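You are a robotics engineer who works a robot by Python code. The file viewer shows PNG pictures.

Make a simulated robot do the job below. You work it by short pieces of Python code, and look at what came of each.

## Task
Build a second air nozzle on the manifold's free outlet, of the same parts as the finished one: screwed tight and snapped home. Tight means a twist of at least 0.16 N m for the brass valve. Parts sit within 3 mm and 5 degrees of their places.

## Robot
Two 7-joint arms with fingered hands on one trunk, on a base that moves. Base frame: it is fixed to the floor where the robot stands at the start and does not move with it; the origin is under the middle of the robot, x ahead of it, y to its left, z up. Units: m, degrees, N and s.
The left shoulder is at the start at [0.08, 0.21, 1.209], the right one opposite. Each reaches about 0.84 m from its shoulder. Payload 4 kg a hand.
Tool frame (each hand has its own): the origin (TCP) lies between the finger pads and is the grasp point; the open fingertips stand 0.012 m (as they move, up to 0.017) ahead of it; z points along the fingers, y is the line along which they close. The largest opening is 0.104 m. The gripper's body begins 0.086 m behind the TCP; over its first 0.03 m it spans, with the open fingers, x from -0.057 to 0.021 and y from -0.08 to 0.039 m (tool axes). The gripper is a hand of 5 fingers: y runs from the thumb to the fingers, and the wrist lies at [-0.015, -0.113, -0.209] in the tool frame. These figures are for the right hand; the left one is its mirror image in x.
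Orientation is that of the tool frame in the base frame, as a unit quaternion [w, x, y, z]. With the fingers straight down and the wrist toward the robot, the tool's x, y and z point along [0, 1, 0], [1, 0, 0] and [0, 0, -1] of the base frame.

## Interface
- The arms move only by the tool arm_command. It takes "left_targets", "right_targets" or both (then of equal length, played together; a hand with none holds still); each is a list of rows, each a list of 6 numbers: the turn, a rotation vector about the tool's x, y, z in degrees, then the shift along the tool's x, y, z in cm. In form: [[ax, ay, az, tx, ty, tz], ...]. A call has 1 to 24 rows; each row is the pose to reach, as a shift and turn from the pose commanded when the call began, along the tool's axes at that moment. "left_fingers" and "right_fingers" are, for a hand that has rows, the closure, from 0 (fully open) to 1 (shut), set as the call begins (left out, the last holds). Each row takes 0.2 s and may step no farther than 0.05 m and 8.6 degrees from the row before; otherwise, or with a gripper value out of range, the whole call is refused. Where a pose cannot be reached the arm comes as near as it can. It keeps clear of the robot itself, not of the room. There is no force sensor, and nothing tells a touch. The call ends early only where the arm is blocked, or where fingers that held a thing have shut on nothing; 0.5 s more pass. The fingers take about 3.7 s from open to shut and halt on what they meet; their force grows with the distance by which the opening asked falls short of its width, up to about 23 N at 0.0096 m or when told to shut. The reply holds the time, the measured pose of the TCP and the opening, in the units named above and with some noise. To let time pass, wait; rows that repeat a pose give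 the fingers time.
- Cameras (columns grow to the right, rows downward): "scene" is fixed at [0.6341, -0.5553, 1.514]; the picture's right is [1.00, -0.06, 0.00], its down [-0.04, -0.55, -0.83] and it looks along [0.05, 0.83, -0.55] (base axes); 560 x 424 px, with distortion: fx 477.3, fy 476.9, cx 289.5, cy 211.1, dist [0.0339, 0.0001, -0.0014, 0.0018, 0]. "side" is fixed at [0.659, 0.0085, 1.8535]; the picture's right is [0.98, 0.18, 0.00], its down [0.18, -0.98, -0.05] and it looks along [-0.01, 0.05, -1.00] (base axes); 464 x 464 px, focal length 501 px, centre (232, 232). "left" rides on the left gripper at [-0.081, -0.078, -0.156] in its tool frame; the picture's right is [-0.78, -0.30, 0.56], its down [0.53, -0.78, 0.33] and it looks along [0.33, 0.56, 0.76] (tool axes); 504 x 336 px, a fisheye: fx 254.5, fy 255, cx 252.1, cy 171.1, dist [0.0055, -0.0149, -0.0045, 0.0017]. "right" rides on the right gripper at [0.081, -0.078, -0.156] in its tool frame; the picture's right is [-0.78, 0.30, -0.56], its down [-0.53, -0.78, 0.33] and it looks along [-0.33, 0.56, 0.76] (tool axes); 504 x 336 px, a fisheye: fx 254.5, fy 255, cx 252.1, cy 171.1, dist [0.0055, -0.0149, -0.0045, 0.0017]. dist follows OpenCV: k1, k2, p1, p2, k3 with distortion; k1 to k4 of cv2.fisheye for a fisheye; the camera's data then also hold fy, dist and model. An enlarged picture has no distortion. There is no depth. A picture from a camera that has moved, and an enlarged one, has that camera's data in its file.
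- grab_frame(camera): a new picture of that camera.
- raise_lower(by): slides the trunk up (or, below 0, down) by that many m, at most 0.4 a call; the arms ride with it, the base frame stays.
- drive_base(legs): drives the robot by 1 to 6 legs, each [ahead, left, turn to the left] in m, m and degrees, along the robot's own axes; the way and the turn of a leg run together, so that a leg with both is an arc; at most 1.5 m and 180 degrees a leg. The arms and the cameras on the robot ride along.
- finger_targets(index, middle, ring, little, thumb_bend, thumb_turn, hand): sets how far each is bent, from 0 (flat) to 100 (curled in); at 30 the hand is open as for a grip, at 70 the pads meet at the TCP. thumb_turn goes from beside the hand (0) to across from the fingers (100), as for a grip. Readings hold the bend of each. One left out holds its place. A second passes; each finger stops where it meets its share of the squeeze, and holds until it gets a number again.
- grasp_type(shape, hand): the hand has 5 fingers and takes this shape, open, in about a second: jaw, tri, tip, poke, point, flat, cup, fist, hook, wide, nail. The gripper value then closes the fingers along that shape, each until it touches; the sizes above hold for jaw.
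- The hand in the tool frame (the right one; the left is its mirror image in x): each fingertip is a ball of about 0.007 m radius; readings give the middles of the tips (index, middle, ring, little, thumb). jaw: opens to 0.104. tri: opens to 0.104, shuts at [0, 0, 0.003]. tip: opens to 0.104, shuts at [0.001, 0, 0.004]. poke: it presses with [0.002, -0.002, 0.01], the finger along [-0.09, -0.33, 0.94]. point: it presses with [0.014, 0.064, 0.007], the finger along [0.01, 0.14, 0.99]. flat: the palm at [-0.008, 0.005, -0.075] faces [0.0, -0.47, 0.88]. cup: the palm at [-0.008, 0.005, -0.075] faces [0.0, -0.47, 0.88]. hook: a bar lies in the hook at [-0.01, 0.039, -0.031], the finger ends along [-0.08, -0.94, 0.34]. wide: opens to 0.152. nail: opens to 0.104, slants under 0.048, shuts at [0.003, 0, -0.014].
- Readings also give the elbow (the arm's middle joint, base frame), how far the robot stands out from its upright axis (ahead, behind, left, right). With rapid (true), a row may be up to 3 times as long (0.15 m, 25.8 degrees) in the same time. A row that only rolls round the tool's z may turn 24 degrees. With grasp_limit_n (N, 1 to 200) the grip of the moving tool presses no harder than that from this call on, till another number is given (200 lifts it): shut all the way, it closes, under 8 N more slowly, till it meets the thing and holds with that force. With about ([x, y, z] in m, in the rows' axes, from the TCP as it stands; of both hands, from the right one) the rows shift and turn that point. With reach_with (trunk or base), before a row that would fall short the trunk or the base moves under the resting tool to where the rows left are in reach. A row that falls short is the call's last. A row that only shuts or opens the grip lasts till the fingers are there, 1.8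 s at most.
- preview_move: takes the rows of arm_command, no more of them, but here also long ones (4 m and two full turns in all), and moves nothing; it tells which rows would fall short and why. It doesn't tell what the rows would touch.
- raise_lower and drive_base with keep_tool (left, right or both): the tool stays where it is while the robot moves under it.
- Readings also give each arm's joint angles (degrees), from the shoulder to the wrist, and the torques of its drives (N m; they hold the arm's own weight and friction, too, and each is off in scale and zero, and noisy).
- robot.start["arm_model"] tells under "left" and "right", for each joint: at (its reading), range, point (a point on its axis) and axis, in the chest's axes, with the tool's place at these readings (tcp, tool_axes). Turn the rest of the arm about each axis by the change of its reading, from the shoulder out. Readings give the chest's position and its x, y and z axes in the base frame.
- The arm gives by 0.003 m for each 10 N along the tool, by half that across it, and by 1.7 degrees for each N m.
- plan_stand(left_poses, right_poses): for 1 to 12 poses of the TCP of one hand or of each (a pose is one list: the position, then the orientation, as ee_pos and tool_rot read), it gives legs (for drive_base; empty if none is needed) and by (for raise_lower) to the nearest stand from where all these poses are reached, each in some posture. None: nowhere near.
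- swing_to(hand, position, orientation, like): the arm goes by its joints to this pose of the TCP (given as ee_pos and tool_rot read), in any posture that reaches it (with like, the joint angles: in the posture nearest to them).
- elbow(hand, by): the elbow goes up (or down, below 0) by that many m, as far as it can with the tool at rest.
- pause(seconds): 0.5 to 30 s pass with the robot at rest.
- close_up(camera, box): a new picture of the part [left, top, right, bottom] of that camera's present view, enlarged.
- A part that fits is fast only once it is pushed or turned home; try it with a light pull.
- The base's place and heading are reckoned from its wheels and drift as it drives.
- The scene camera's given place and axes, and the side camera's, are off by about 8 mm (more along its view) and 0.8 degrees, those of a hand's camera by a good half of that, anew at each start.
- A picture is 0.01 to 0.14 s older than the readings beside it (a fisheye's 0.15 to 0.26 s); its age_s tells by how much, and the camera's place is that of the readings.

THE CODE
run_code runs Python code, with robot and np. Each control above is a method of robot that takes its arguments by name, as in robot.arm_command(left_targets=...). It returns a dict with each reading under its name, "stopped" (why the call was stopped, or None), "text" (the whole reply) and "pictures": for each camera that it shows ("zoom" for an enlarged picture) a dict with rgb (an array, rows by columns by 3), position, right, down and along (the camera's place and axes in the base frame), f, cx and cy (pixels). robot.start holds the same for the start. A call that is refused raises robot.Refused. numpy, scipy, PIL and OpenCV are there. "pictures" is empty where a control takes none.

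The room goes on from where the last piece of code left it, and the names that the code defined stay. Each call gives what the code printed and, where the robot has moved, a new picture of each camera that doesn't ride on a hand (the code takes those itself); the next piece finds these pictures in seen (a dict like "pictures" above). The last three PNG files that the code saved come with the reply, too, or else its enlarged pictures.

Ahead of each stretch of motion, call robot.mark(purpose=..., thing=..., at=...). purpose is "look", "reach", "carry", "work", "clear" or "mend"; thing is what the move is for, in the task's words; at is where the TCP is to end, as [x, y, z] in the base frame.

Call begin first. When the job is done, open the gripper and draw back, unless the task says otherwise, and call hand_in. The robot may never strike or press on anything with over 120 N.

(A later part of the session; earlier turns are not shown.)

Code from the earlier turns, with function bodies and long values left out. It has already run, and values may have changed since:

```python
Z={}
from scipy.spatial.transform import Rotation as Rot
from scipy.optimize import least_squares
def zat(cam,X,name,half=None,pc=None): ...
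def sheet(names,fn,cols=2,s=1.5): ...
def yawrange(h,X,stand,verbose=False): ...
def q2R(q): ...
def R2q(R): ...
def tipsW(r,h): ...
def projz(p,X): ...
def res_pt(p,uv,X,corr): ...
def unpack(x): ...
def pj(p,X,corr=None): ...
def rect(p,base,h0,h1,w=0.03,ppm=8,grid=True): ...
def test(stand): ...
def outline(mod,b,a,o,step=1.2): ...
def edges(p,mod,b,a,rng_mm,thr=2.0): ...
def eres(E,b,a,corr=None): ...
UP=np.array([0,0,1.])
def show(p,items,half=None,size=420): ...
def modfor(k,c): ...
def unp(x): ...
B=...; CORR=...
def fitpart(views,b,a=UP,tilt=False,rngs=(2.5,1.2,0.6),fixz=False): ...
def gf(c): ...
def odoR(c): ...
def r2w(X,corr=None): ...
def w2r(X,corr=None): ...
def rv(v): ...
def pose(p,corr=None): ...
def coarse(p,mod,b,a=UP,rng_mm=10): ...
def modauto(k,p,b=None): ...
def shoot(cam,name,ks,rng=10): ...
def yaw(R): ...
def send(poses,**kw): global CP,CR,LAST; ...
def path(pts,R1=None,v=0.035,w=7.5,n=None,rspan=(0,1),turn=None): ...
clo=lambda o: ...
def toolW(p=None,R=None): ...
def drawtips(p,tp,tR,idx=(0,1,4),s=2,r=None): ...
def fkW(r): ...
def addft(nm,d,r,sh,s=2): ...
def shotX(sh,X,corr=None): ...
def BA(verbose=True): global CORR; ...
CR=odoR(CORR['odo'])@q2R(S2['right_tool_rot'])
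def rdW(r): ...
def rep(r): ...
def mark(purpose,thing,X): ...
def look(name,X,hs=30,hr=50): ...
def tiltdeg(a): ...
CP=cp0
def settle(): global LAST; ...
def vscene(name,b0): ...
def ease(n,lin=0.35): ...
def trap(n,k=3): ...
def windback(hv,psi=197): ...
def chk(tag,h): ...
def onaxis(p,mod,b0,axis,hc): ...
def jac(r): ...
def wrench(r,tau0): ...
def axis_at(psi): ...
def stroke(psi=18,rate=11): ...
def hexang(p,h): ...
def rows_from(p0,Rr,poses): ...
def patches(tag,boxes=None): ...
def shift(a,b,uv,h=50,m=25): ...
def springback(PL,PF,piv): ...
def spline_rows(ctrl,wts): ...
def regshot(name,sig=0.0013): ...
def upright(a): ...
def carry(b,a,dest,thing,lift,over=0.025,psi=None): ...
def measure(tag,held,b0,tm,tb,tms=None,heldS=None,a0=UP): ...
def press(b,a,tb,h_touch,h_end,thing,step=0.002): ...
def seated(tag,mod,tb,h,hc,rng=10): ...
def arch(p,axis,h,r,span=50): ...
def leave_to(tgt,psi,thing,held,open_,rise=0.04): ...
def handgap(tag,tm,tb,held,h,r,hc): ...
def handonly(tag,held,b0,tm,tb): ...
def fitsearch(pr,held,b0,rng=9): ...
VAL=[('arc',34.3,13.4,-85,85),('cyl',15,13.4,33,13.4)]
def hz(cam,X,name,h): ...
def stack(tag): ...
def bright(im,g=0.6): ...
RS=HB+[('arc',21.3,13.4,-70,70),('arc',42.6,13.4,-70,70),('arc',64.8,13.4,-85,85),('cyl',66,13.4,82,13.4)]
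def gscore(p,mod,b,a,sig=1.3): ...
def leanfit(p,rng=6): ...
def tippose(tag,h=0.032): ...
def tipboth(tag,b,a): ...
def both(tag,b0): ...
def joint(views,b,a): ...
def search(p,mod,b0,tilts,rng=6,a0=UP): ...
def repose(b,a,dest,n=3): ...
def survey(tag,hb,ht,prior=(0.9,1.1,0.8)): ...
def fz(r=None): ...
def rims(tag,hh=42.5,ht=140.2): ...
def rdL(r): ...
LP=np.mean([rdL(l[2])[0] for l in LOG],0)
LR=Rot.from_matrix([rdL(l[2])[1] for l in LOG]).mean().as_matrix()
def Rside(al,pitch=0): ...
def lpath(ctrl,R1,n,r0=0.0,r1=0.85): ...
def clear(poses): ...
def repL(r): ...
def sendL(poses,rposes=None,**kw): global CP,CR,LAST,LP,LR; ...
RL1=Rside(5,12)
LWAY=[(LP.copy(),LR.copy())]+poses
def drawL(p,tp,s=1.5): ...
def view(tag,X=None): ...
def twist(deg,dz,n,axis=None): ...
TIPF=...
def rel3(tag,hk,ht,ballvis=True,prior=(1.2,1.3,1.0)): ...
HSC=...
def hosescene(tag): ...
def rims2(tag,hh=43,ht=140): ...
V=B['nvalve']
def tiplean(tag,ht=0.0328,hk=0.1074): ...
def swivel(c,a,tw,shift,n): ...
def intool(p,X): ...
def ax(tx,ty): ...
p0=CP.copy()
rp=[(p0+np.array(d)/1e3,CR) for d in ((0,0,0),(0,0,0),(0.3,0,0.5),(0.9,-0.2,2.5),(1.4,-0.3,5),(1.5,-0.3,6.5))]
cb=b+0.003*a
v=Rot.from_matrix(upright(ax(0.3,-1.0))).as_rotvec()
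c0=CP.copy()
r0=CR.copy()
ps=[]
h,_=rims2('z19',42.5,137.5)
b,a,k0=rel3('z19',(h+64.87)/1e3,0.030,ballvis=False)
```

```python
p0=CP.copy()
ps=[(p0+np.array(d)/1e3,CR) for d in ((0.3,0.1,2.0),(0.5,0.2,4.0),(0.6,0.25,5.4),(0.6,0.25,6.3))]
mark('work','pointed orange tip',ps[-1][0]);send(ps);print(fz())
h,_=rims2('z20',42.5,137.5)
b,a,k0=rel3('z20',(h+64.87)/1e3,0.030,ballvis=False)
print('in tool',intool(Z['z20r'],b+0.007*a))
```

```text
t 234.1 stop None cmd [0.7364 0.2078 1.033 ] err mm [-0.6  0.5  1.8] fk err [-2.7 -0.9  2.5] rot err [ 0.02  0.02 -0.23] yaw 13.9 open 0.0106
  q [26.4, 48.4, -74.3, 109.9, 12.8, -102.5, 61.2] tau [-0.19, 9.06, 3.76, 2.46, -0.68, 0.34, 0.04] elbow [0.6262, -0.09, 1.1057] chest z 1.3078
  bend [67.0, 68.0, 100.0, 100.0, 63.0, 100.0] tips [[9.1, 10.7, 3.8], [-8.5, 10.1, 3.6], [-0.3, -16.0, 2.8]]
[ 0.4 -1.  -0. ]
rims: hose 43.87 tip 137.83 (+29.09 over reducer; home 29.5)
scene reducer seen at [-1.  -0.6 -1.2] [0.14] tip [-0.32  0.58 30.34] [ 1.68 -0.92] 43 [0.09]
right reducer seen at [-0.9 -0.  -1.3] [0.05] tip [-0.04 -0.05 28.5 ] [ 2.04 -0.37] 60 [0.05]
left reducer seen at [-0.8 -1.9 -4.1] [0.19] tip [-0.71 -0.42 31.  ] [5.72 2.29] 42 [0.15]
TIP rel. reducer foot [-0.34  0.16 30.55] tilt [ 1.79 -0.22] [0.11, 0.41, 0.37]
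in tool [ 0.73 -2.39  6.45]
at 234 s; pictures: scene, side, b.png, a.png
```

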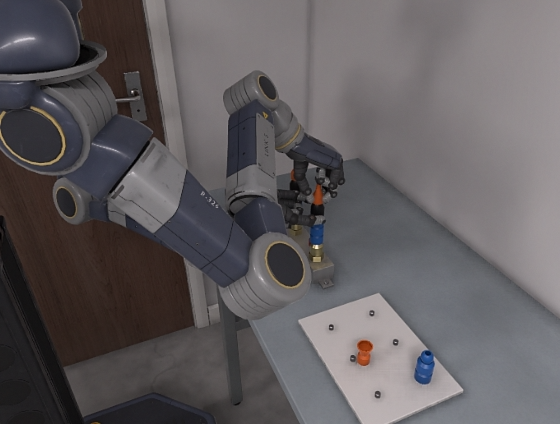

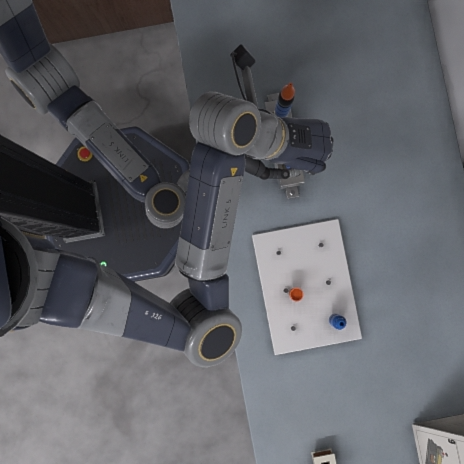

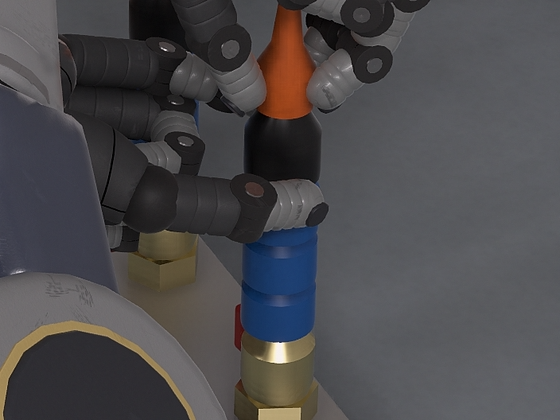

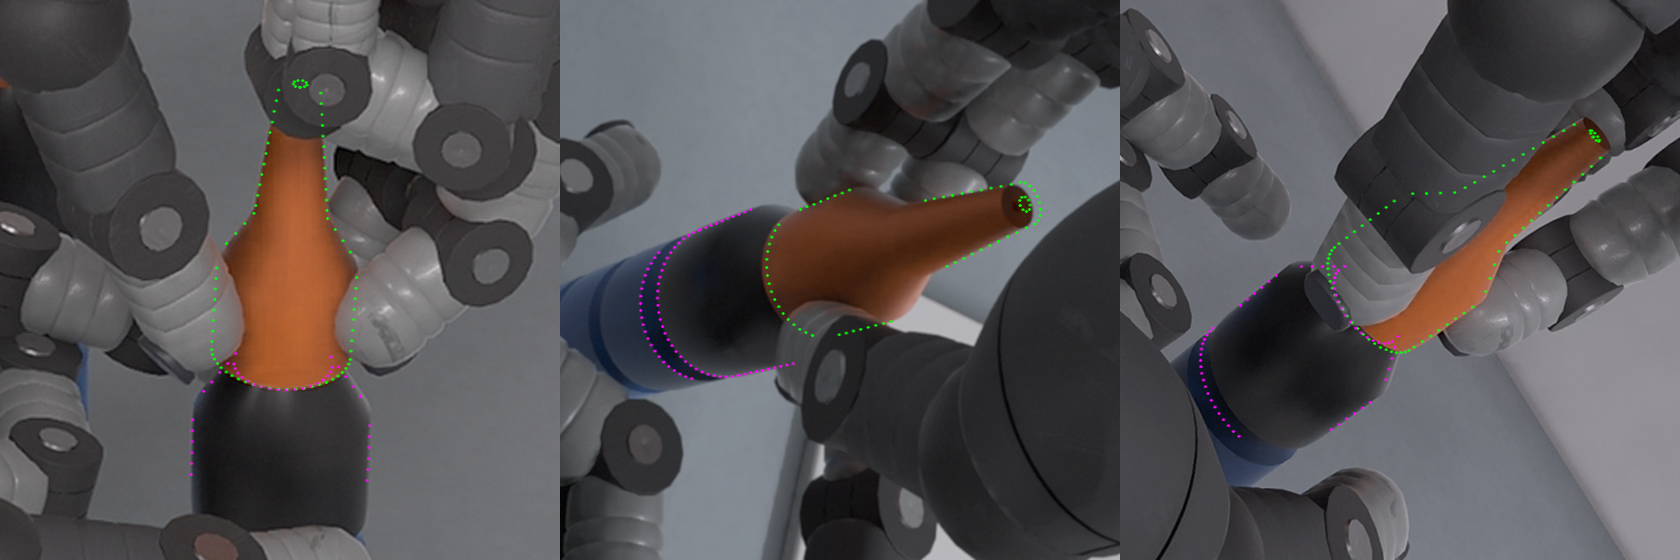

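```python
X=V+[0,0,0.045]
pr=hz('right',X,'h1r',45);ps_,_=zat('scene',X,'h1s',24);pl=hz('left',X,'h1l',60)
fl=gf('left');fr=gf('right')
sheet([bright(p['rgb'],.7) for p in(ps_,pr,pl)],'a.png',3,1.1)
sheet([bright(p['rgb'],.7) for p in(fl,fr)],'b.png',2,1.6)
print(list(Z.keys()))
```

```text
['sc_man', 'sc_tray', 'si_tray', 'sc_fin', 'sc_out', 'si_man', 'si_other', 'left0', 'right0', 'l_tray', 'l_man', 'r_tray', 'r_man', 'sc_tray2', 'si_tray2', 'sv', 'sb', 'sk', 'st', 'so', 'slh', 'ilh', 'srh', 'left_th', 'left_ix', 'right_th', 'right_ix', 'sf', 'v0valvescene', 'v0valveside', 'v0valveleft', 'v0valveright', 'v0blue3scene', 'v0blue3side', 'v0blue3left', 'v0blue3right', 'v0blackscene', 'v0blackside', 'v0blackleft', 'v0blackright', 'v0tipscene', 'v0tipside', 'v0tipleft', 'v0tipright', 'v0blue2scene', 'v0blue2side', 'v0blue2left', 'v0blue2right', 'v0studscene', 'v0studside', 'v0studleft', 'v0finscene', 'v0finside', 'v0finleft', 's1h', 'r1valve', 'r1blue3', 'r1black', 'r1tip', 'r1stud', 'r1fin', 'l1stud', 'l1fin', 'r2valve', 'r2tip', 'r2stud', 's2h', 'r2h', 'g1s', 'g1r', 'h1s', 'h1r', 'r3stud', 'r3tip', 'chktipscene', 'chktipside', 'chkblue3scene', 'chkblue3side', 'chkblackscene', 'chkblackside', 'h2s', 'h2r', 'v1', 'v2', 'v3', 'h3s', 'h3r', 'v4', 'h4s', 'h4r', 'v5', 'h5s', 'h5r', 'v6', 'h6s', 'h6r', 'v7', 'h7s', 'h7r', 'v8', 'h8s', 'h8r', 'v9', 'h9s', 'h9r', 'v10', 'h10s', 'h10r', 'v11', 'v12', 'h12s', 'h12r', 'v13', 'h13s', 'h13r', 'LtrayNW', 'Lpeg2', 'Ltip_top', 'Lpeg1', 'LtrayNE', 'Lbolt', 'SLcam', 'SLhand', 'SLwrist', 'FtrayNW', 'Fpeg2', 'Ftip_top', 'Fpeg1', 'FtrayNE', 'Fbolt', 'SFcam', 'SFhand', 'SFwrist', 'v14', 'r4blue3', 'r4tip', 'p2s', 'p2r', 'g2s', 'g2r', 'm1s', 'm1r', 's1', 's1s', 's1r', 's2', 's2s', 's2r', 's3', 's3s', 's3r', 'r5black', 'r5blue2', 'r5tip', 'p3s',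 'p3r', 'nb_side', 'g3s', 'g3r', 'm2s', 'm2r', 'k1s', 'k1r', 'k2s', 'k2r', 'r6tip', 'p4s', 'p4r', 'nk_side', 'j2', 'g4s', 'g4r', 'm3s', 'm3r', 'm4s', 'm4r', 'm5s', 'm5r', 't1s', 't1r', 'lt', 't2s', 't2r', 'st1right', 'st1left', 'st2', 'st2l', 't3s', 't3r', 't4s', 't4r', 't5s', 't5r', 't5w', 't6s', 't6r', 't6w', 'u1r', 'u1rv', 'u1s1', 'u1s2', 'u2r', 'u2rv', 'u2s1', 'u2s2', 'u3r', 'u3rv', 'u3s1', 'u3s2', 'u4r', 'u4rv', 'u4s1', 'u4s2', 'u5r', 'u5rv', 'u5s1', 'u5s2', 'u6r', 'u6rv', 'u6s1', 'u6s2', 'u7r', 'u7rv', 'u7s1', 'u7s2', 'u8r', 'u8rv', 'u8s1', 'u8s2', 'u9r', 'u9rv', 'u9s1', 'u9s2', 'w1', 'u10r', 'u10rv', 'u10s1', 'u10s2', 'w2', 'u11r', 'u11rv', 'u11s1', 'u11s2', 'll1', 'll2', 'lr1', 'ls1', 'lr2', 'ls2', 'x1r', 'x1s', 'x1l', 'w3', 'x2r', 'x2s', 'x2l', 'w4', 'y1s', 'y1r', 'y1l', 'y1h', 'y2s', 'y2r', 'y2l', 'y2hr', 'y2h', 'y3hr', 'y3h', 'y3s', 'y3r', 'y3l', 'z1s', 'z1r', 'z1l', 'z2s', 'z2r', 'z2l', 'z3', 'z3s', 'z3r', 'z3l', 'z4', 'z4s', 'z4r', 'z4l', 'z5', 'z5r', 'z5s', 'z5l', 'z6', 'z6r', 'z6s', 'z6l', 'z7s', 'z7r', 'z7l', 'z8', 'z8s', 'z8r', 'z8l', 'z9', 'z9s', 'z9r', 'z9l', 'z10', 'z10s', 'z10r', 'z10l', 'z11', 'z11s', 'z11r', 'z11l', 'z12', 'z12s', 'z12r', 'z12l', 'z13', 'z13s', 'z13r', 'z13l', 'z14', 'z14s', 'z14r', 'z14l', 'z15', 'z15s', 'z15r', 'z15l', 'z16', 'z16s', 'z16r', 'z16l', 'z17', 'z17s', 'z17r', 'z17l', 'z18', 'z18s', 'z18r', 'z18l', 'z19', 'z19s', 'z19r', 'z19l', 'z20', 'z20s', 'z20r', 'z20l', 'h1l']
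at 234 s; pictures: a.png, b.png
```

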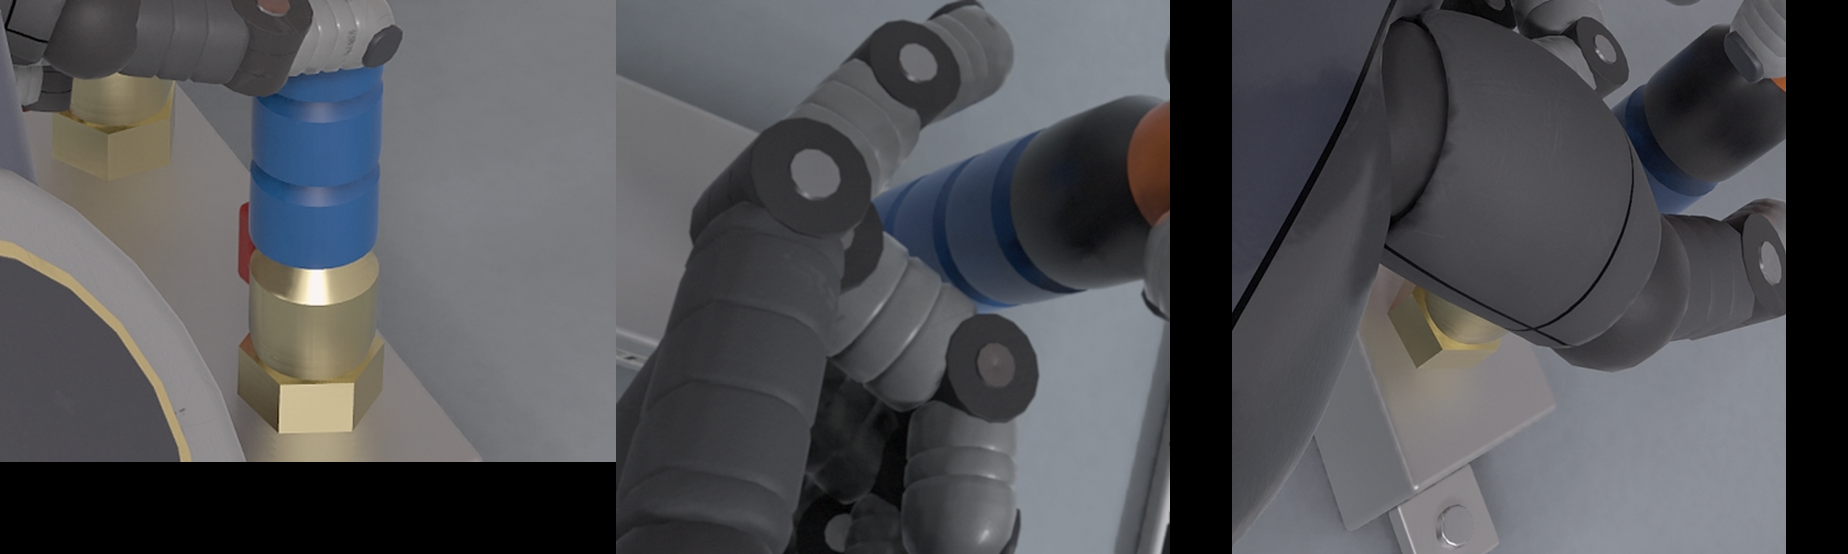

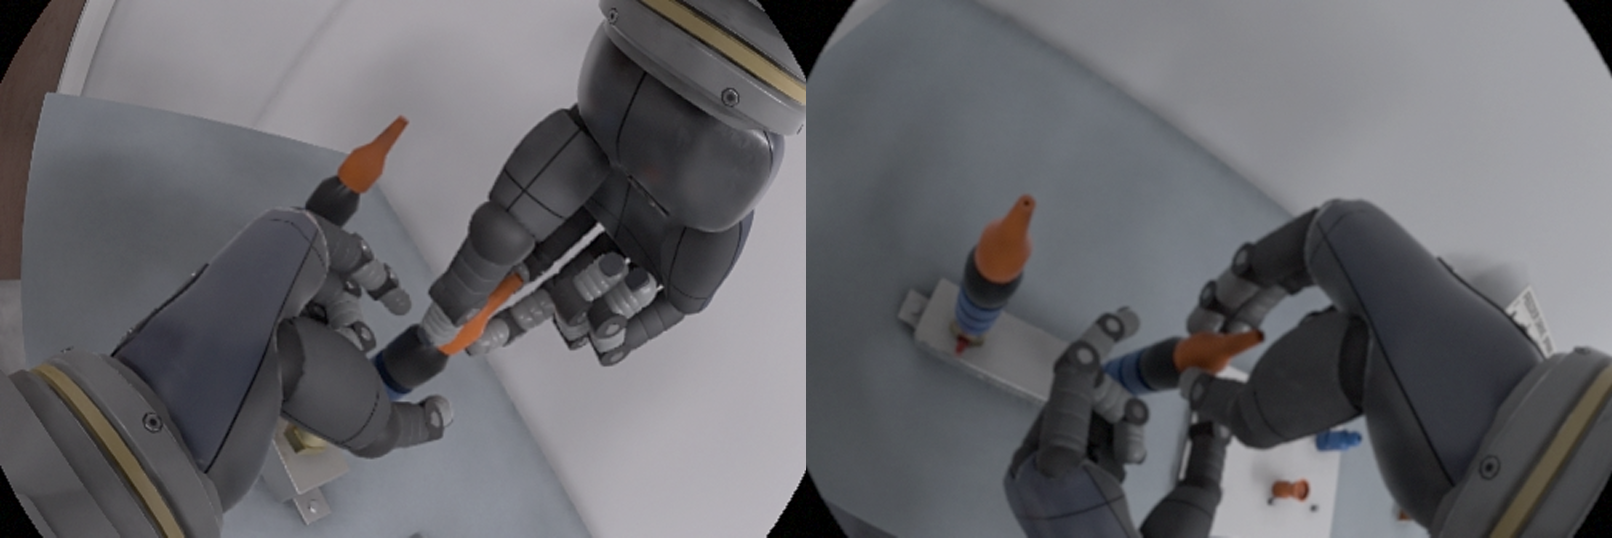

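```python
print(len(LWAY));
for p,R in LWAY[::max(1,len(LWAY)//14)]:print(p,R[:,2],R[:,0])
for d,dy,dz in ((0.10,0,0),(0.10,-0.015,-0.02),(0.10,0,-0.02),(0.12,0,-0.025),(0.12,-0.01,-0.025)):
    pe=LP-d*RL1[:,2]+[0,dy,dz]
    ps=[(LP-0.045*f*RL1[:,2],LR) for f in (.3,.65,1)]+[(LP-0.045*RL1[:,2]+(pe-LP+0.045*RL1[:,2])*f,LR) for f in (.35,.7,1)]
    print(d,dy,dz,pe,robot.preview_move(left_targets=rows_from(LP,LR,ps))['text'][:300])
```

```text
24
[0.6811 0.5402 1.32  ] [-0.0001 -0.0019 -1.    ] [-0.3482  0.9374 -0.0017]
[0.6789 0.5387 1.3081] [-0.0001 -0.0019 -1.    ] [-0.3482  0.9374 -0.0017]
[0.6742 0.5353 1.2843] [-0.0001 -0.0019 -1.    ] [-0.3482  0.9374 -0.0017]
[0.6684 0.5303 1.2547] [-0.0001 -0.0019 -1.    ] [-0.3482  0.9374 -0.0017]
[0.6624 0.5244 1.2253] [-0.0001 -0.0019 -1.    ] [-0.3482  0.9374 -0.0017]
[0.6563 0.5176 1.1961] [ 0.0412 -0.0269 -0.9988] [-0.381   0.9237 -0.0406]
[0.65   0.5095 1.1673] [ 0.1259 -0.0721 -0.9894] [-0.4401  0.8898 -0.1208]
[0.6436 0.5    1.1389] [ 0.2125 -0.1104 -0.9709] [-0.4898  0.8477 -0.2036]
[0.6371 0.4887 1.1113] [ 0.2998 -0.1412 -0.9435] [-0.5293  0.7982 -0.2876]
[0.6303 0.4753 1.0847] [ 0.3864 -0.1641 -0.9076] [-0.5582  0.7418 -0.3717]
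[0.6233 0.4591 1.0597] [ 0.4711 -0.1787 -0.8638] [-0.5759  0.6794 -0.4546]
[0.6163 0.4396 1.0373] [ 0.5527 -0.1849 -0.8126] [-0.5823  0.612  -0.5352]
[0.6093 0.4163 1.0188] [ 0.6299 -0.1825 -0.7549] [-0.5772  0.5404 -0.6122]
[0.6026 0.3894 1.0061] [ 0.7018 -0.1715 -0.6914] [-0.5607  0.4657 -0.6846]
[0.5967 0.36   1.0004] [ 0.7671 -0.1522 -0.6231] [-0.5331  0.3891 -0.7513]
[0.5922 0.3298 1.0001] [ 0.8251 -0.1249 -0.551 ] [-0.4947  0.3116 -0.8113]
[0.5908 0.2992 1.0004] [ 0.8748 -0.0898 -0.4761] [-0.4461  0.2343 -0.8638]
[0.5943 0.2689 1.0012] [ 0.9155 -0.0475 -0.3995] [-0.388   0.1585 -0.9079]
[0.6056 0.2407 1.0027] [ 0.9466  0.0013 -0.3223] [-0.3213  0.085  -0.9432]
[0.627  0.2192 1.005 ] [ 0.9677  0.056  -0.2457] [-0.2469  0.0152 -0.9689]
[0.6518 0.2089 1.0075] [ 0.9744  0.0853 -0.2079] [-0.2071 -0.0181 -0.9781]
[0.6719 0.2058 1.0094] [ 0.9744  0.0853 -0.2079] [-0.2071 -0.0181 -0.9781]
[0.6854 0.2054 1.0106] [ 0.9744  0.0853 -0.2079] [-0.2071 -0.0181 -0.9781]
[0.6922 0.2056 1.0113] [ 0.9744  0.0853 -0.2079] [-0.2071 -0.0181 -0.9781]
0.1 0 0 [0.6362 0.201  1.0209] every row is in reach
left fingertips at the last pose, as now bent (base frame): [[0.632, 0.235, 1.022], [0.584, 0.196, 1.022], [0.573, 0.192, 1.008], [0.564, 0.191, 0.998], [0.637, 0.174, 1.021]]
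0.1 -0.015 -0.02 [0.6362 0.186  1.0009] every row is in reach
left fingertips at the last pose, as now bent (base frame): [[0.632, 0.22, 1.002], [0.584, 0.181, 1.002], [0.573, 0.177, 0.988], [0.564, 0.176, 0.978], [0.637, 0.159, 1.001]]
0.1 0 -0.02 [0.6362 0.201  1.0009] every row is in reach
left fingertips at the last pose, as now bent (base frame): [[0.632, 0.235, 1.002], [0.584, 0.196, 1.002], [0.573, 0.192, 0.988], [0.564, 0.191, 0.978], [0.637, 0.174, 1.001]]
0.12 0 -0.025 [0.6167 0.1993 1.    ] left hand would fall short: row 6 (row 6: joint 7 at its end (1 is at the shoulder); short by 0.01 m and 1.0 degrees; another posture of the arm reaches the last pose; with reach_with the robot looks for a place from which the rows are in reach)
left fingertips at the last pose, as now bent (base fr
0.12 -0.01 -0.025 [0.6167 0.1893 1.    ] left hand would fall short: row 6 (row 6: joint 7 at its end (1 is at the shoulder); short by 0.022 m and 1.0 degrees; another posture of the arm reaches the last pose; with reach_with the robot looks for a place from which the rows are in reach)
left fingertips at the last pose, as now bent (base f
at 234 s; pictures: scene, side
```

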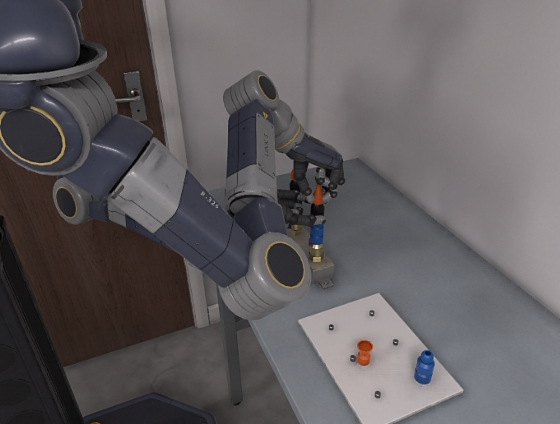

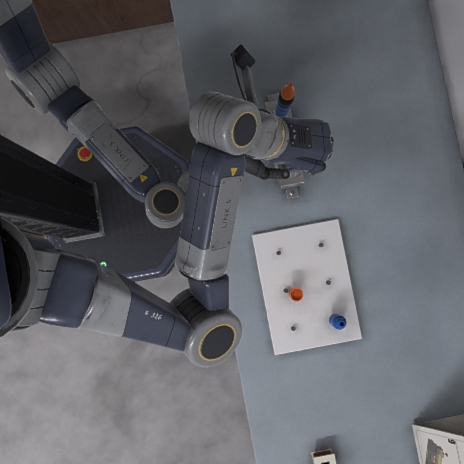

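```python
pe=LP-0.10*RL1[:,2]+[0,-0.012,-0.02];l0=LP.copy()
ps=[]
for f in ease(8):
    ps.append((l0-0.10*f*RL1[:,2]+np.array([0,-0.012*max(0,(f-.3)/.7)**2,-0.02*f]),LR))
mark('clear','black reducer',pe);sendL(ps,left_fingers=clo(0.088));print(fz())
rims('z21',43.5,137.5)
X=V+[0,0,0.09]
pr=hz('right',X+[0,0,0.03],'z21r',75);ps_,_=zat('scene',X,'z21s',50);pl=hz('left',X,'z21l',90)
sheet([bright(p['rgb'],.7) for p in(ps_,pr,pl)],'a.png',3,1.1)
```

```text
L t 236.3 stop None cmd [0.6362 0.189  1.0009] err mm [-2.1  1.1  1.3] rot err [ 0.23  1.01 -0.12] open 0.0882
  q [57.0, -14.8, -125.7, 81.0, -91.9, -91.8, 172.4] tau [0.43, -3.72, -2.14, 4.32, -1.18, 0.15, 0.21] elbow [0.2298, 0.2875, 1.0147] tips [[0.2, 51.0, 3.9], [8.8, -4.5, -47.1], [25.5, -7.1, -54.7], [36.4, -7.5, -61.9], [0.0, -52.2, 3.2]]
t 236.3 stop None cmd [0.7364 0.2078 1.033 ] err mm [-0.5  0.6  1.5] fk err [-2.5 -1.8  3.9] rot err [ 0.02  0.02 -0.23] yaw 13.9 open 0.0117
  q [26.5, 48.3, -74.4, 109.8, 12.7, -102.3, 61.2] tau [-0.43, 9.15, 3.73, 3.05, -0.85, 0.33, 0.06] elbow [0.6243, -0.0895, 1.1042] chest z 1.31
  bend [67.0, 69.0, 100.0, 100.0, 63.0, 100.0] tips [[8.9, 11.6, 3.8], [-10.3, 9.1, 2.8], [-0.3, -16.0, 2.8]]
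[-0.2 -1.4  1.7]
rims: hose 43.75 reducer 108.87 (+65.12) tip 137.51 (+28.64)
at 236 s; pictures: scene, side, a.png
```

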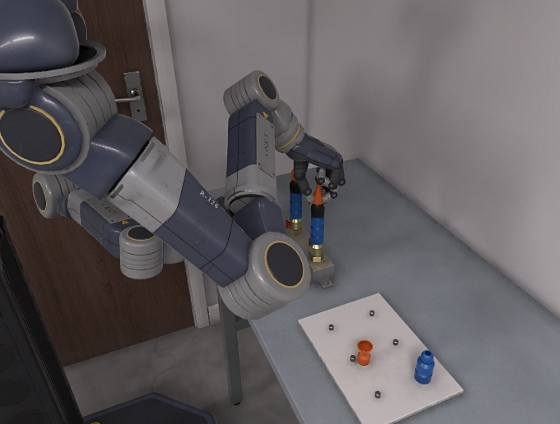

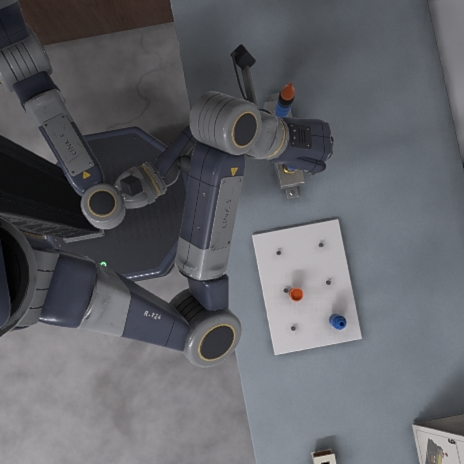

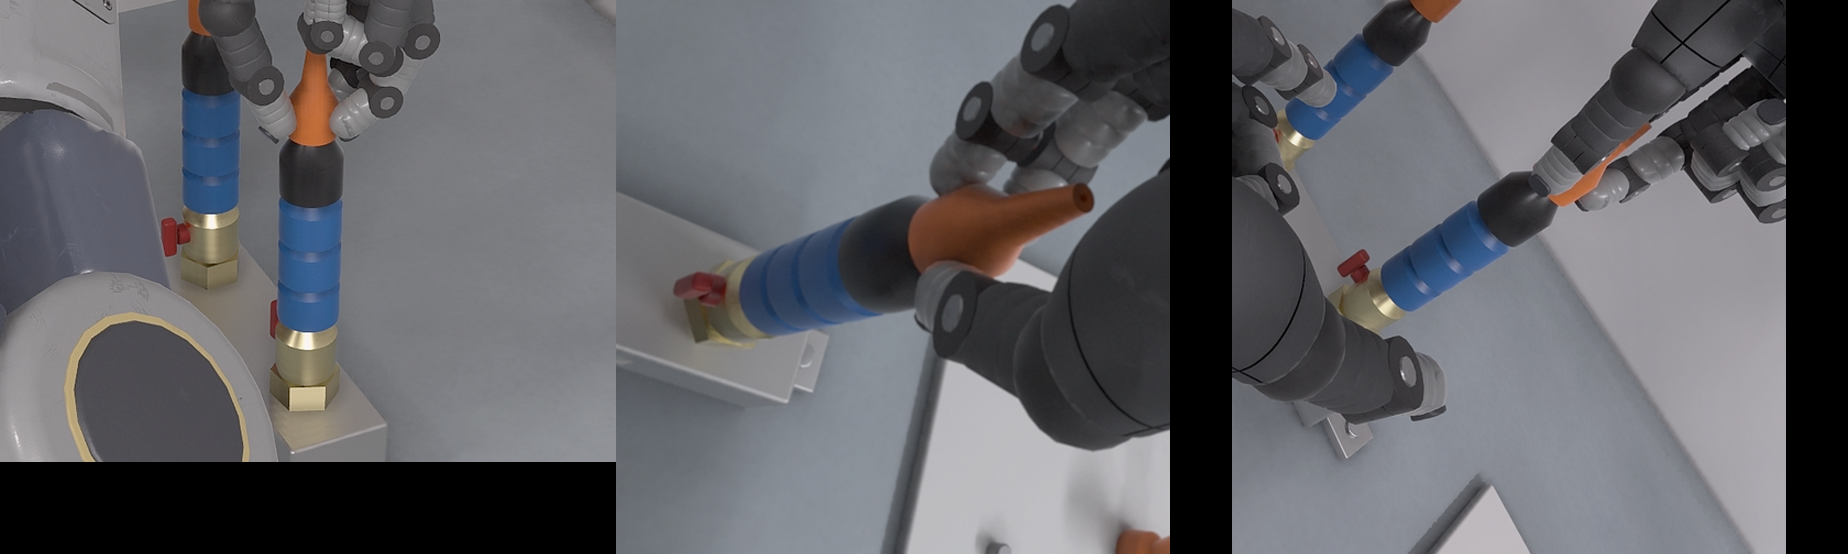

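```python
print(B, VAL, RS, HSC)
Fn=B['fin']
pA=hz('left',V+[0,0,0.06],'z21A',45);pB=hz('left',V+[0,0,0.135],'z21B',48);pF=hz('left',Fn+[0,0,0.135],'z21F',48)
sB,_=zat('scene',V+[0,0,0.13],'z21sB',24)
sheet([bright(p['rgb'],.7) for p in(pA,pB,pF)],'a.png',3,1.2)
print(pA['rgb'].shape,pA['f'],pA['position'],pB['position'],pF['position'])
```

```text
{'valve': array([0.7936, 0.0582, 0.8562]), 'blue3': array([0.8516, 0.0009, 0.8562]), 'black': array([ 0.8237, -0.0833,  0.8562]), 'tip': array([0.757 , 0.0191, 0.8562]), 'blue2': array([ 0.8782, -0.0696,  0.8562]), 'stud': array([0.736 , 0.2095, 0.8842]), 'fin': array([0.7008, 0.3035, 0.8842]), 'nvalve': array([0.736 , 0.2095, 0.8844]), 'nblue': array([0.736 , 0.2095, 0.9269]), 'nblack': array([0.736 , 0.2095, 0.9917])} [('arc', 34.3, 13.4, -85, 85), ('cyl', 15, 13.4, 33, 13.4)] [('arc', 0, 13.4, -80, 80), ('cyl', 1, 13.4, 58, 13.4), ('arc', 16.3, 13.4, -70, 70), ('arc', 37.5, 13.4, -70, 70), ('arc', 58.5, 13.4, -70, 70), ('arc', 21.3, 13.4, -70, 70), ('arc', 42.6, 13.4, -70, 70), ('arc', 64.8, 13.4, -85, 85), ('cyl', 66, 13.4, 82, 13.4)] [('arc', 0, 13.4, -80, 80), ('cyl', 1, 13.4, 56, 13.4), ('arc', 16.3, 13.4, -70, 70), ('arc', 37.5, 13.4, -70, 70), ('arc', 21.3, 13.4, -70, 70), ('arc', 42.6, 13.4, -70, 70)]
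(504, 504, 3) 1253.5 [0.5025 0.103  1.1164] [0.5025 0.103  1.1164] [0.5025 0.103  1.1164]
at 236 s; pictures: a.png
```

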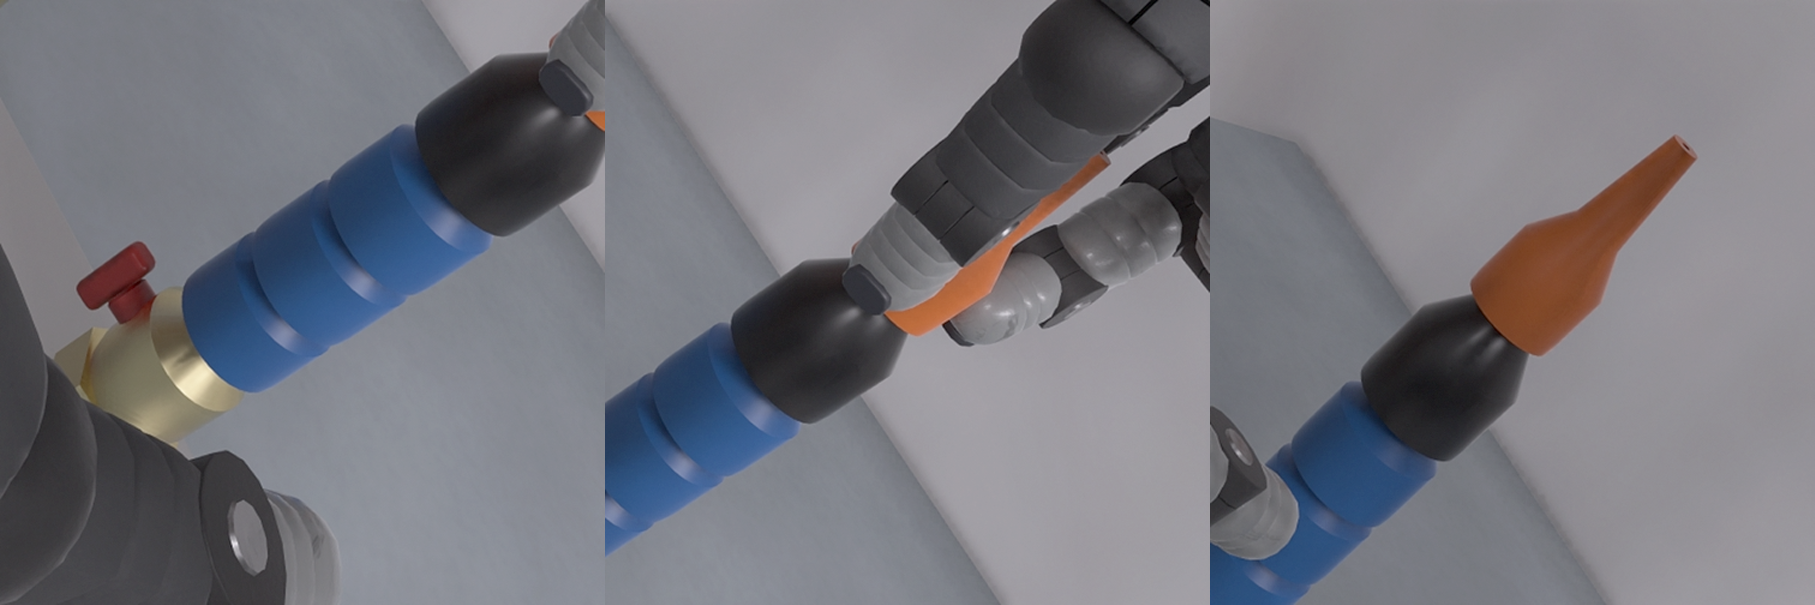

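```python
MH=[('arc',0,13.4,-80,80),('cyl',1,13.4,15,13.4),('cyl',22.5,13.4,36.5,13.4),('cyl',44,13.4,57.5,13.4),('arc',16.3,13.4,-70,70),('arc',37.5,13.4,-70,70),('arc',58.5,13.4,-70,70),('arc',21.3,13.4,-70,70),('arc',42.6,13.4,-70,70)]
MK=[('arc',0,13.4,-85,85),('cyl',1,13.4,18,13.4),('cyl',19.8,12.9,25.5,9.35)]
MT=TIPF+[('arc',46.4,3.0,100,260)]
def shiftm(m,h):
    return [(x[0],x[1]+h)+tuple(x[2:]) if x[0]!='cyl' else (x[0],x[1]+h,x[2],x[3]+h)+tuple(x[4:]) for x in m]
def regshot(tag,items,rng0=5,rot_w=1.0):
    CORR[tag]=np.zeros(6)
    for p,_,_ in items:p['shot']=tag
    Es=[]
    for p,m,b0 in items:
        bb,aa,e=fitpart([(p,m)],b0+coarse(p,m,b0,UP,rng0),fixz=False,tilt=len(m)>4,rngs=(1.2,.6));Es.append((edges(p,m,bb,aa,.5),b0))
    def G(x):
        CORR[tag]=np.r_[x[:3]/1e3,np.radians(x[3:])];return np.concatenate([eres(E,b0,UP) for E,b0 in Es]+[x[:3]*0.05,x[3:]*0.3*rot_w])
    x=least_squares(G,np.zeros(6),loss='soft_l1',f_scale=.2).x;G(x);print('shot',tag,x.round(2),[round(float(np.median(np.abs(eres(E,b0,UP)))),2) for E,b0 in Es])
def chain(tag,hh,tipvis=False,ht=29.3):
    pA=hz('left',V+[0,0,0.06],tag+'A',45);pB=hz('left',V+[0,0,0.135],tag+'B',48);pF=hz('left',Fn+[0,0,0.135],tag+'F',48)
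    sA,_=zat('scene',V+[0,0,0.07],tag+'sA',24);sB,_=zat('scene',V+[0,0,0.14],tag+'sB',26)
    rB=hz('right',V+[0,0,0.125],tag+'rB',72);rA=hz('right',V+[0,0,0.07],tag+'rA',42);rF=hz('right',Fn+[0,0,0.135],tag+'rF',55)
    FM=shiftm(MK,107.4)+shiftm(MT,136.9)
    regshot(tag+'L',[(pA,VAL,V),(pF,FM,Fn+[0,0,0.0002])]);pB['shot']=tag+'L'
    out=[]
    for nm,m,h,vs in(('hose',MH,hh,(sA,pA)),('reducer',MK,hh+64.9,(sB,pB)),('tip',MT,hh+64.9+ht,(sB,pB))):
        W_=[]
        for p in vs:
            n,b1,a1,e1=search(p,m,V+[0,0,h/1e3],(-1.5,0,1.5) if nm=='tip' else (0,),2);W_.append((p,m,b1,a1))
        b,a,e=joint(W_,V+[0,0,h/1e3],UP);b,a,e=fitpart([(p,m) for p in vs],b,a,tilt=True,rngs=(.5,));out.append((m,b,a))
        s='%-8s %s tilt %s %s'%(nm,((b-V)*1e3).round(2),tiltdeg(a),e)
        if len(out)>1:
            _,b0,a0=out[0];d=b-b0;s+='  along hose %.2f side %s'%(d@a0*1e3,((d-a0*(d@a0))*1e3).round(2)[:2])
        print(s)
    sheet([bright(i,.75) for i in(show(sA,out[:1]+[(VAL,V,UP)],half=215,size=470),show(sB,out[1:],half=215,size=470),show(pA,out[:1]+[(VAL,V,UP)],half=230,size=470),show(pB,out[1:],half=230,size=470))],'a.png',4,1)
    return out
o1=chain('c1',43.8)
# finished nozzle by the same method
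pF=Z['c1F'];sF=Z['v0finscene']
for nm,m,h in(('reducer',MK,107.4),('tip',MT,136.9)):
    b_,a_,e=fitpart([(sF,m),(pF,m)],Fn+[0,0,h/1e3],UP,tilt=True,rngs=(1.2,.6,.5));print('FIN',nm,((b_-Fn)*1e3).round(2),tiltdeg(a_),e)
for k in('sc_fin','v0finscene','sf'):print(k,[arch(Z[k],Fn,h,r) for h,r in((34.3,13.4),(42.5,13.4),(107.4,13.4),(136.9,10.45))])
print('left',[arch(pF,Fn,h,r) for h,r in((107.4,13.4),(136.9,10.45))])
```

```text
shot c1L [-1.02  1.38 -2.13  1.06 -1.27 -0.22] [0.07, 0.08]
hose     [ 0.52 -0.34 43.64] tilt [-0.67 -0.03] [0.06, 0.4]
reducer  [  0.04  -0.52 107.77] tilt [-1.84 -0.86] [0.18, 0.07]  along hose 64.13 side [ 0.26 -0.14]
tip      [ -0.68  -0.34 137.62] tilt [ 0.95 -0.86] [0.09, 0.36]  along hose 93.99 side [-0.11  0.04]
FIN reducer [ -0.04   0.05 107.63] [-0.01 -0.81] [0.11, 0.06]
FIN tip [  0.01   0.05 137.07] [ 0.05 -0.09] [0.12, 0.07]
sc_fin [34.48, 42.6, 107.52, 136.91]
v0finscene [34.45, 42.65, 107.42, 136.93]
sf [34.41, 42.62, 107.44, 136.86]
left [107.56, 137.12]
at 236 s; pictures: a.png
```

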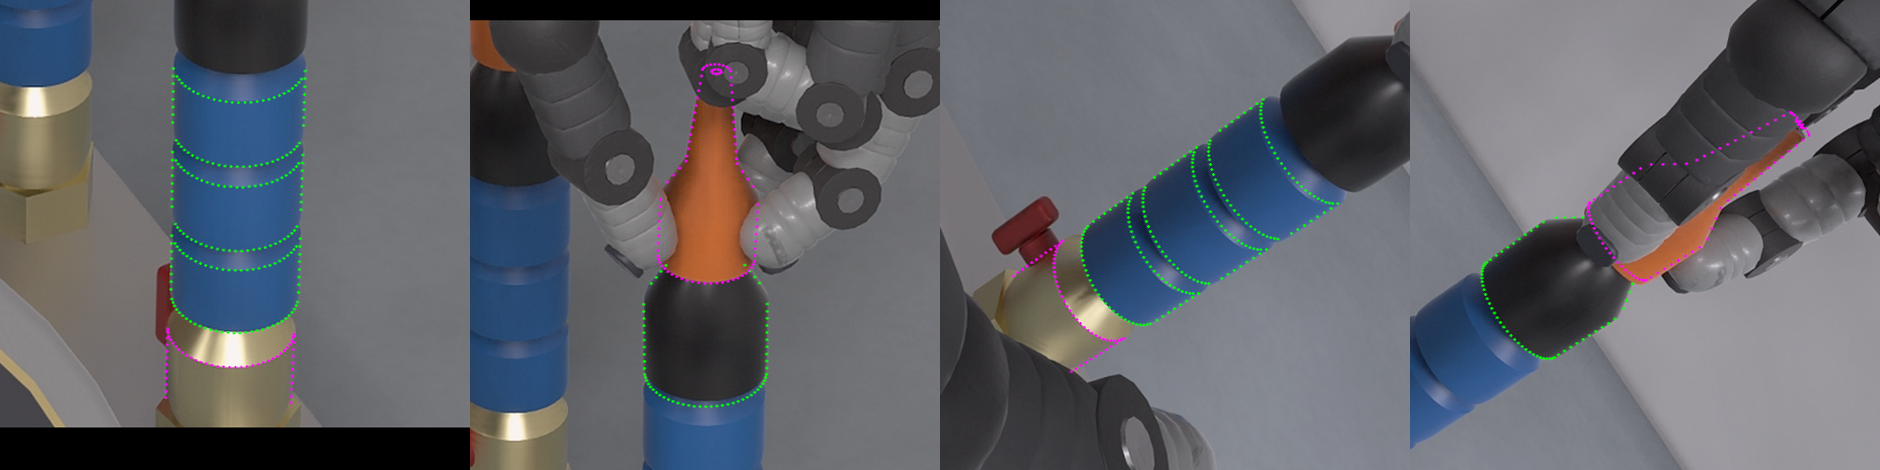

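```python
def arch2(p,b0,a,h,r,sp=(-50,50),rg0=1.5):
    m=[('arc',0,r,*sp)]
    for rg in(rg0,.6):
        E=edges(p,m,b0+a*h/1e3,a,rg);h+=least_squares(lambda x:eres(E,b0+a*(h+x[0])/1e3,a),[0.],loss='cauchy',f_scale=.15).x[0]
    return round(float(h),2)
def single(p,base,hh,sp=(-50,50),m=None,tilt=True):
    m=m or (MH[2:4]+MH[5:7]+MH[8:]+shiftm(MK[1:],64.87))
    b0=base+[0,0,hh/1e3];b1,a1,e=fitpart([(p,m)],b0+coarse(p,m,b0,UP,2.5),UP,tilt=tilt,fixz=True,rngs=(1,.6,.5))
    r=[arch2(p,b1,a1,58.5,13.4),arch2(p,b1,a1,64.87,13.4),arch2(p,b1,a1,94.0,10.45,sp)]
    print(p['cam'],((b1-base)*1e3).round(1),tiltdeg(a1),e,'hose top',r[0],'reducer +%.2f'%(r[1]-r[0]),'tip +%.2f'%(r[2]-r[1]))
    return show(p,[(m,b1,a1),([('arc',r[1],13.4,-60,60),('arc',r[2],10.45,*sp)],b1,a1)],size=460,half=170)
ims=[single(Z['c1sB'],V,43.8),single(Z['c1B'],V,43.8,(0,80)),single(Z['c1rB'],V,43.8,(-70,10)),single(Z['z20r'],V,43.8,(-70,10)),
     single(Z['v0finscene'],Fn,42.6),single(Z['c1F'],Fn,42.6,(0,80)),single(Z['c1rF'],Fn,42.6,(-70,10)),single(Z['z19r'],V,42.5,(-70,10))]
sheet([bright(i,.7) for i in ims],'a.png',4,1)
```

```text
scene [ 0.4 -1.4 43.6] [-0.48  1.11] [0.06] hose top 58.5 reducer +6.50 tip +28.47
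left [ 0.7 -0.3 42.6] [-0.71 -0.26] [0.06] hose top 58.53 reducer +6.44 tip +28.85
right [-0.1 -0.8 43.5] [-0.47  0.21] [0.07] hose top 58.55 reducer +6.66 tip +28.08
right [-0.3  0.1 43.8] [ 0.39 -0.08] [0.06] hose top 58.58 reducer +6.10 tip +28.67
scene [ 0.1 -0.6 42.4] [-0.15  0.44] [0.12] hose top 58.54 reducer +6.48 tip +29.34
left [ 0.3  0.4 42.6] [-0.18 -0.28] [0.06] hose top 58.57 reducer +6.41 tip +29.64
right [-0.5 -0.8 42.3] [0.12 0.22] [0.07] hose top 58.56 reducer +6.06 tip +29.47
right [-0.3  0.  42.5] [ 0.32 -0.09] [0.09] hose top 58.54 reducer +6.08 tip +29.38
at 236 s; pictures: a.png
```

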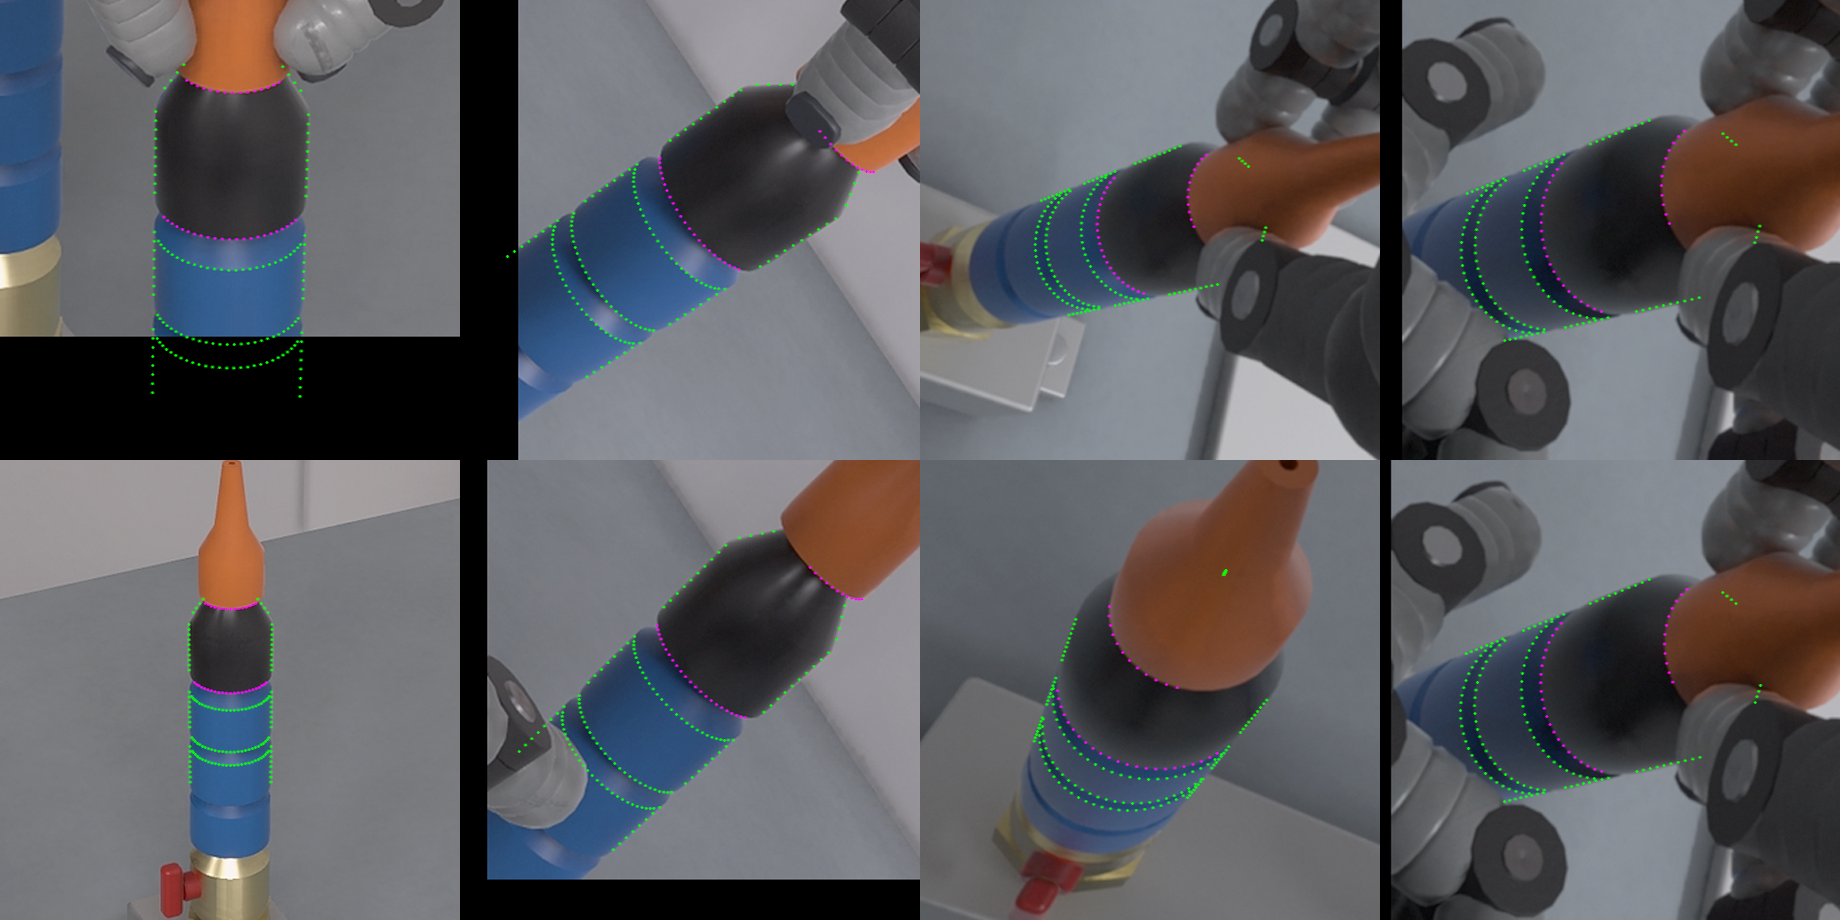

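```python
l0=LP.copy();le=np.array([0.7338,0.2093,1.0045]);d=le-l0-0.10*RL1[:,2]
ps=[(l0+0.10*f*RL1[:,2]+np.array([d[0]*f,d[1]*(1-max(0,(.7-f)/.7)**2),d[2]*f]),LR) for f in ease(9)]
t=robot.preview_move(left_targets=rows_from(LP,LR,ps))['text'];print(t)
if 'every row' in t:
    mark('mend','black reducer',le);sendL(ps,left_fingers=clo(0.042));print(fz())
    view('z22',V+[0,0,0.125]);rims2('z22',43.5,137.5)
```

```text
left hand would fall short: row 1 (row 1: joint 7 at its end (1 is at the shoulder); short by 0.007 m and 1.0 degrees; another posture of the arm reaches the last pose; with reach_with the robot looks for a place from which the rows are in reach)
left fingertips at the last pose, as now bent (base frame): [[0.728, 0.264, 1.004], [0.681, 0.205, 1.006], [0.67, 0.201, 0.992], [0.661, 0.199, 0.982], [0.736, 0.161, 1.004]]
at 236 s; pictures: scene, side
```

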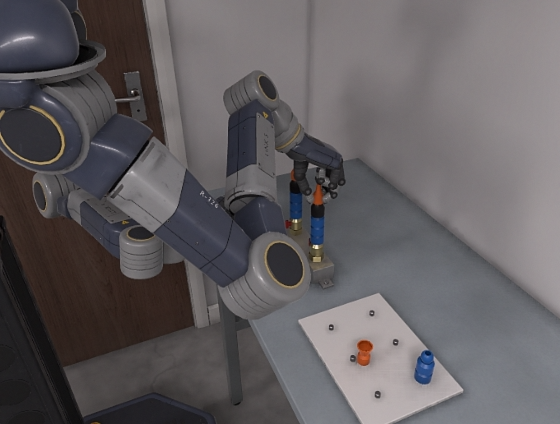

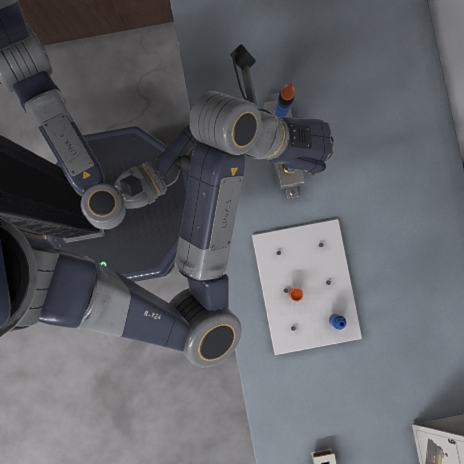

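```python
for pitch in (14,15,17):
    R2=Rside(5,pitch);v=Rot.from_matrix(R2@LR.T).as_rotvec()
    ps=[(l0+0.10*f*RL1[:,2]+np.array([d[0]*f,d[1]*(1-max(0,(.7-f)/.7)**2),d[2]*f]),rv(v*min(1,(i+1.5)/3))@LR) for i,f in enumerate(ease(9))]
    ex=[(le+[0,0,z],R2) for z in(-0.01,0.005,0.022,0.005,-0.012)]
    t=robot.preview_move(left_targets=rows_from(LP,LR,ps+ex))['text'];print(pitch,t[:330])
```

```text
14 every row is in reach
left fingertips at the last pose, as now bent (base frame): [[0.728, 0.264, 0.992], [0.681, 0.205, 0.996], [0.67, 0.201, 0.982], [0.66, 0.199, 0.972], [0.736, 0.161, 0.992]]
15 every row is in reach
left fingertips at the last pose, as now bent (base frame): [[0.728, 0.264, 0.992], [0.681, 0.205, 0.997], [0.67, 0.201, 0.983], [0.66, 0.199, 0.973], [0.736, 0.161, 0.992]]
17 every row is in reach
left fingertips at the last pose, as now bent (base frame): [[0.728, 0.264, 0.992], [0.681, 0.205, 0.998], [0.669, 0.201, 0.985], [0.659, 0.199, 0.976], [0.736, 0.161, 0.992]]
at 236 s; pictures: scene, side
```

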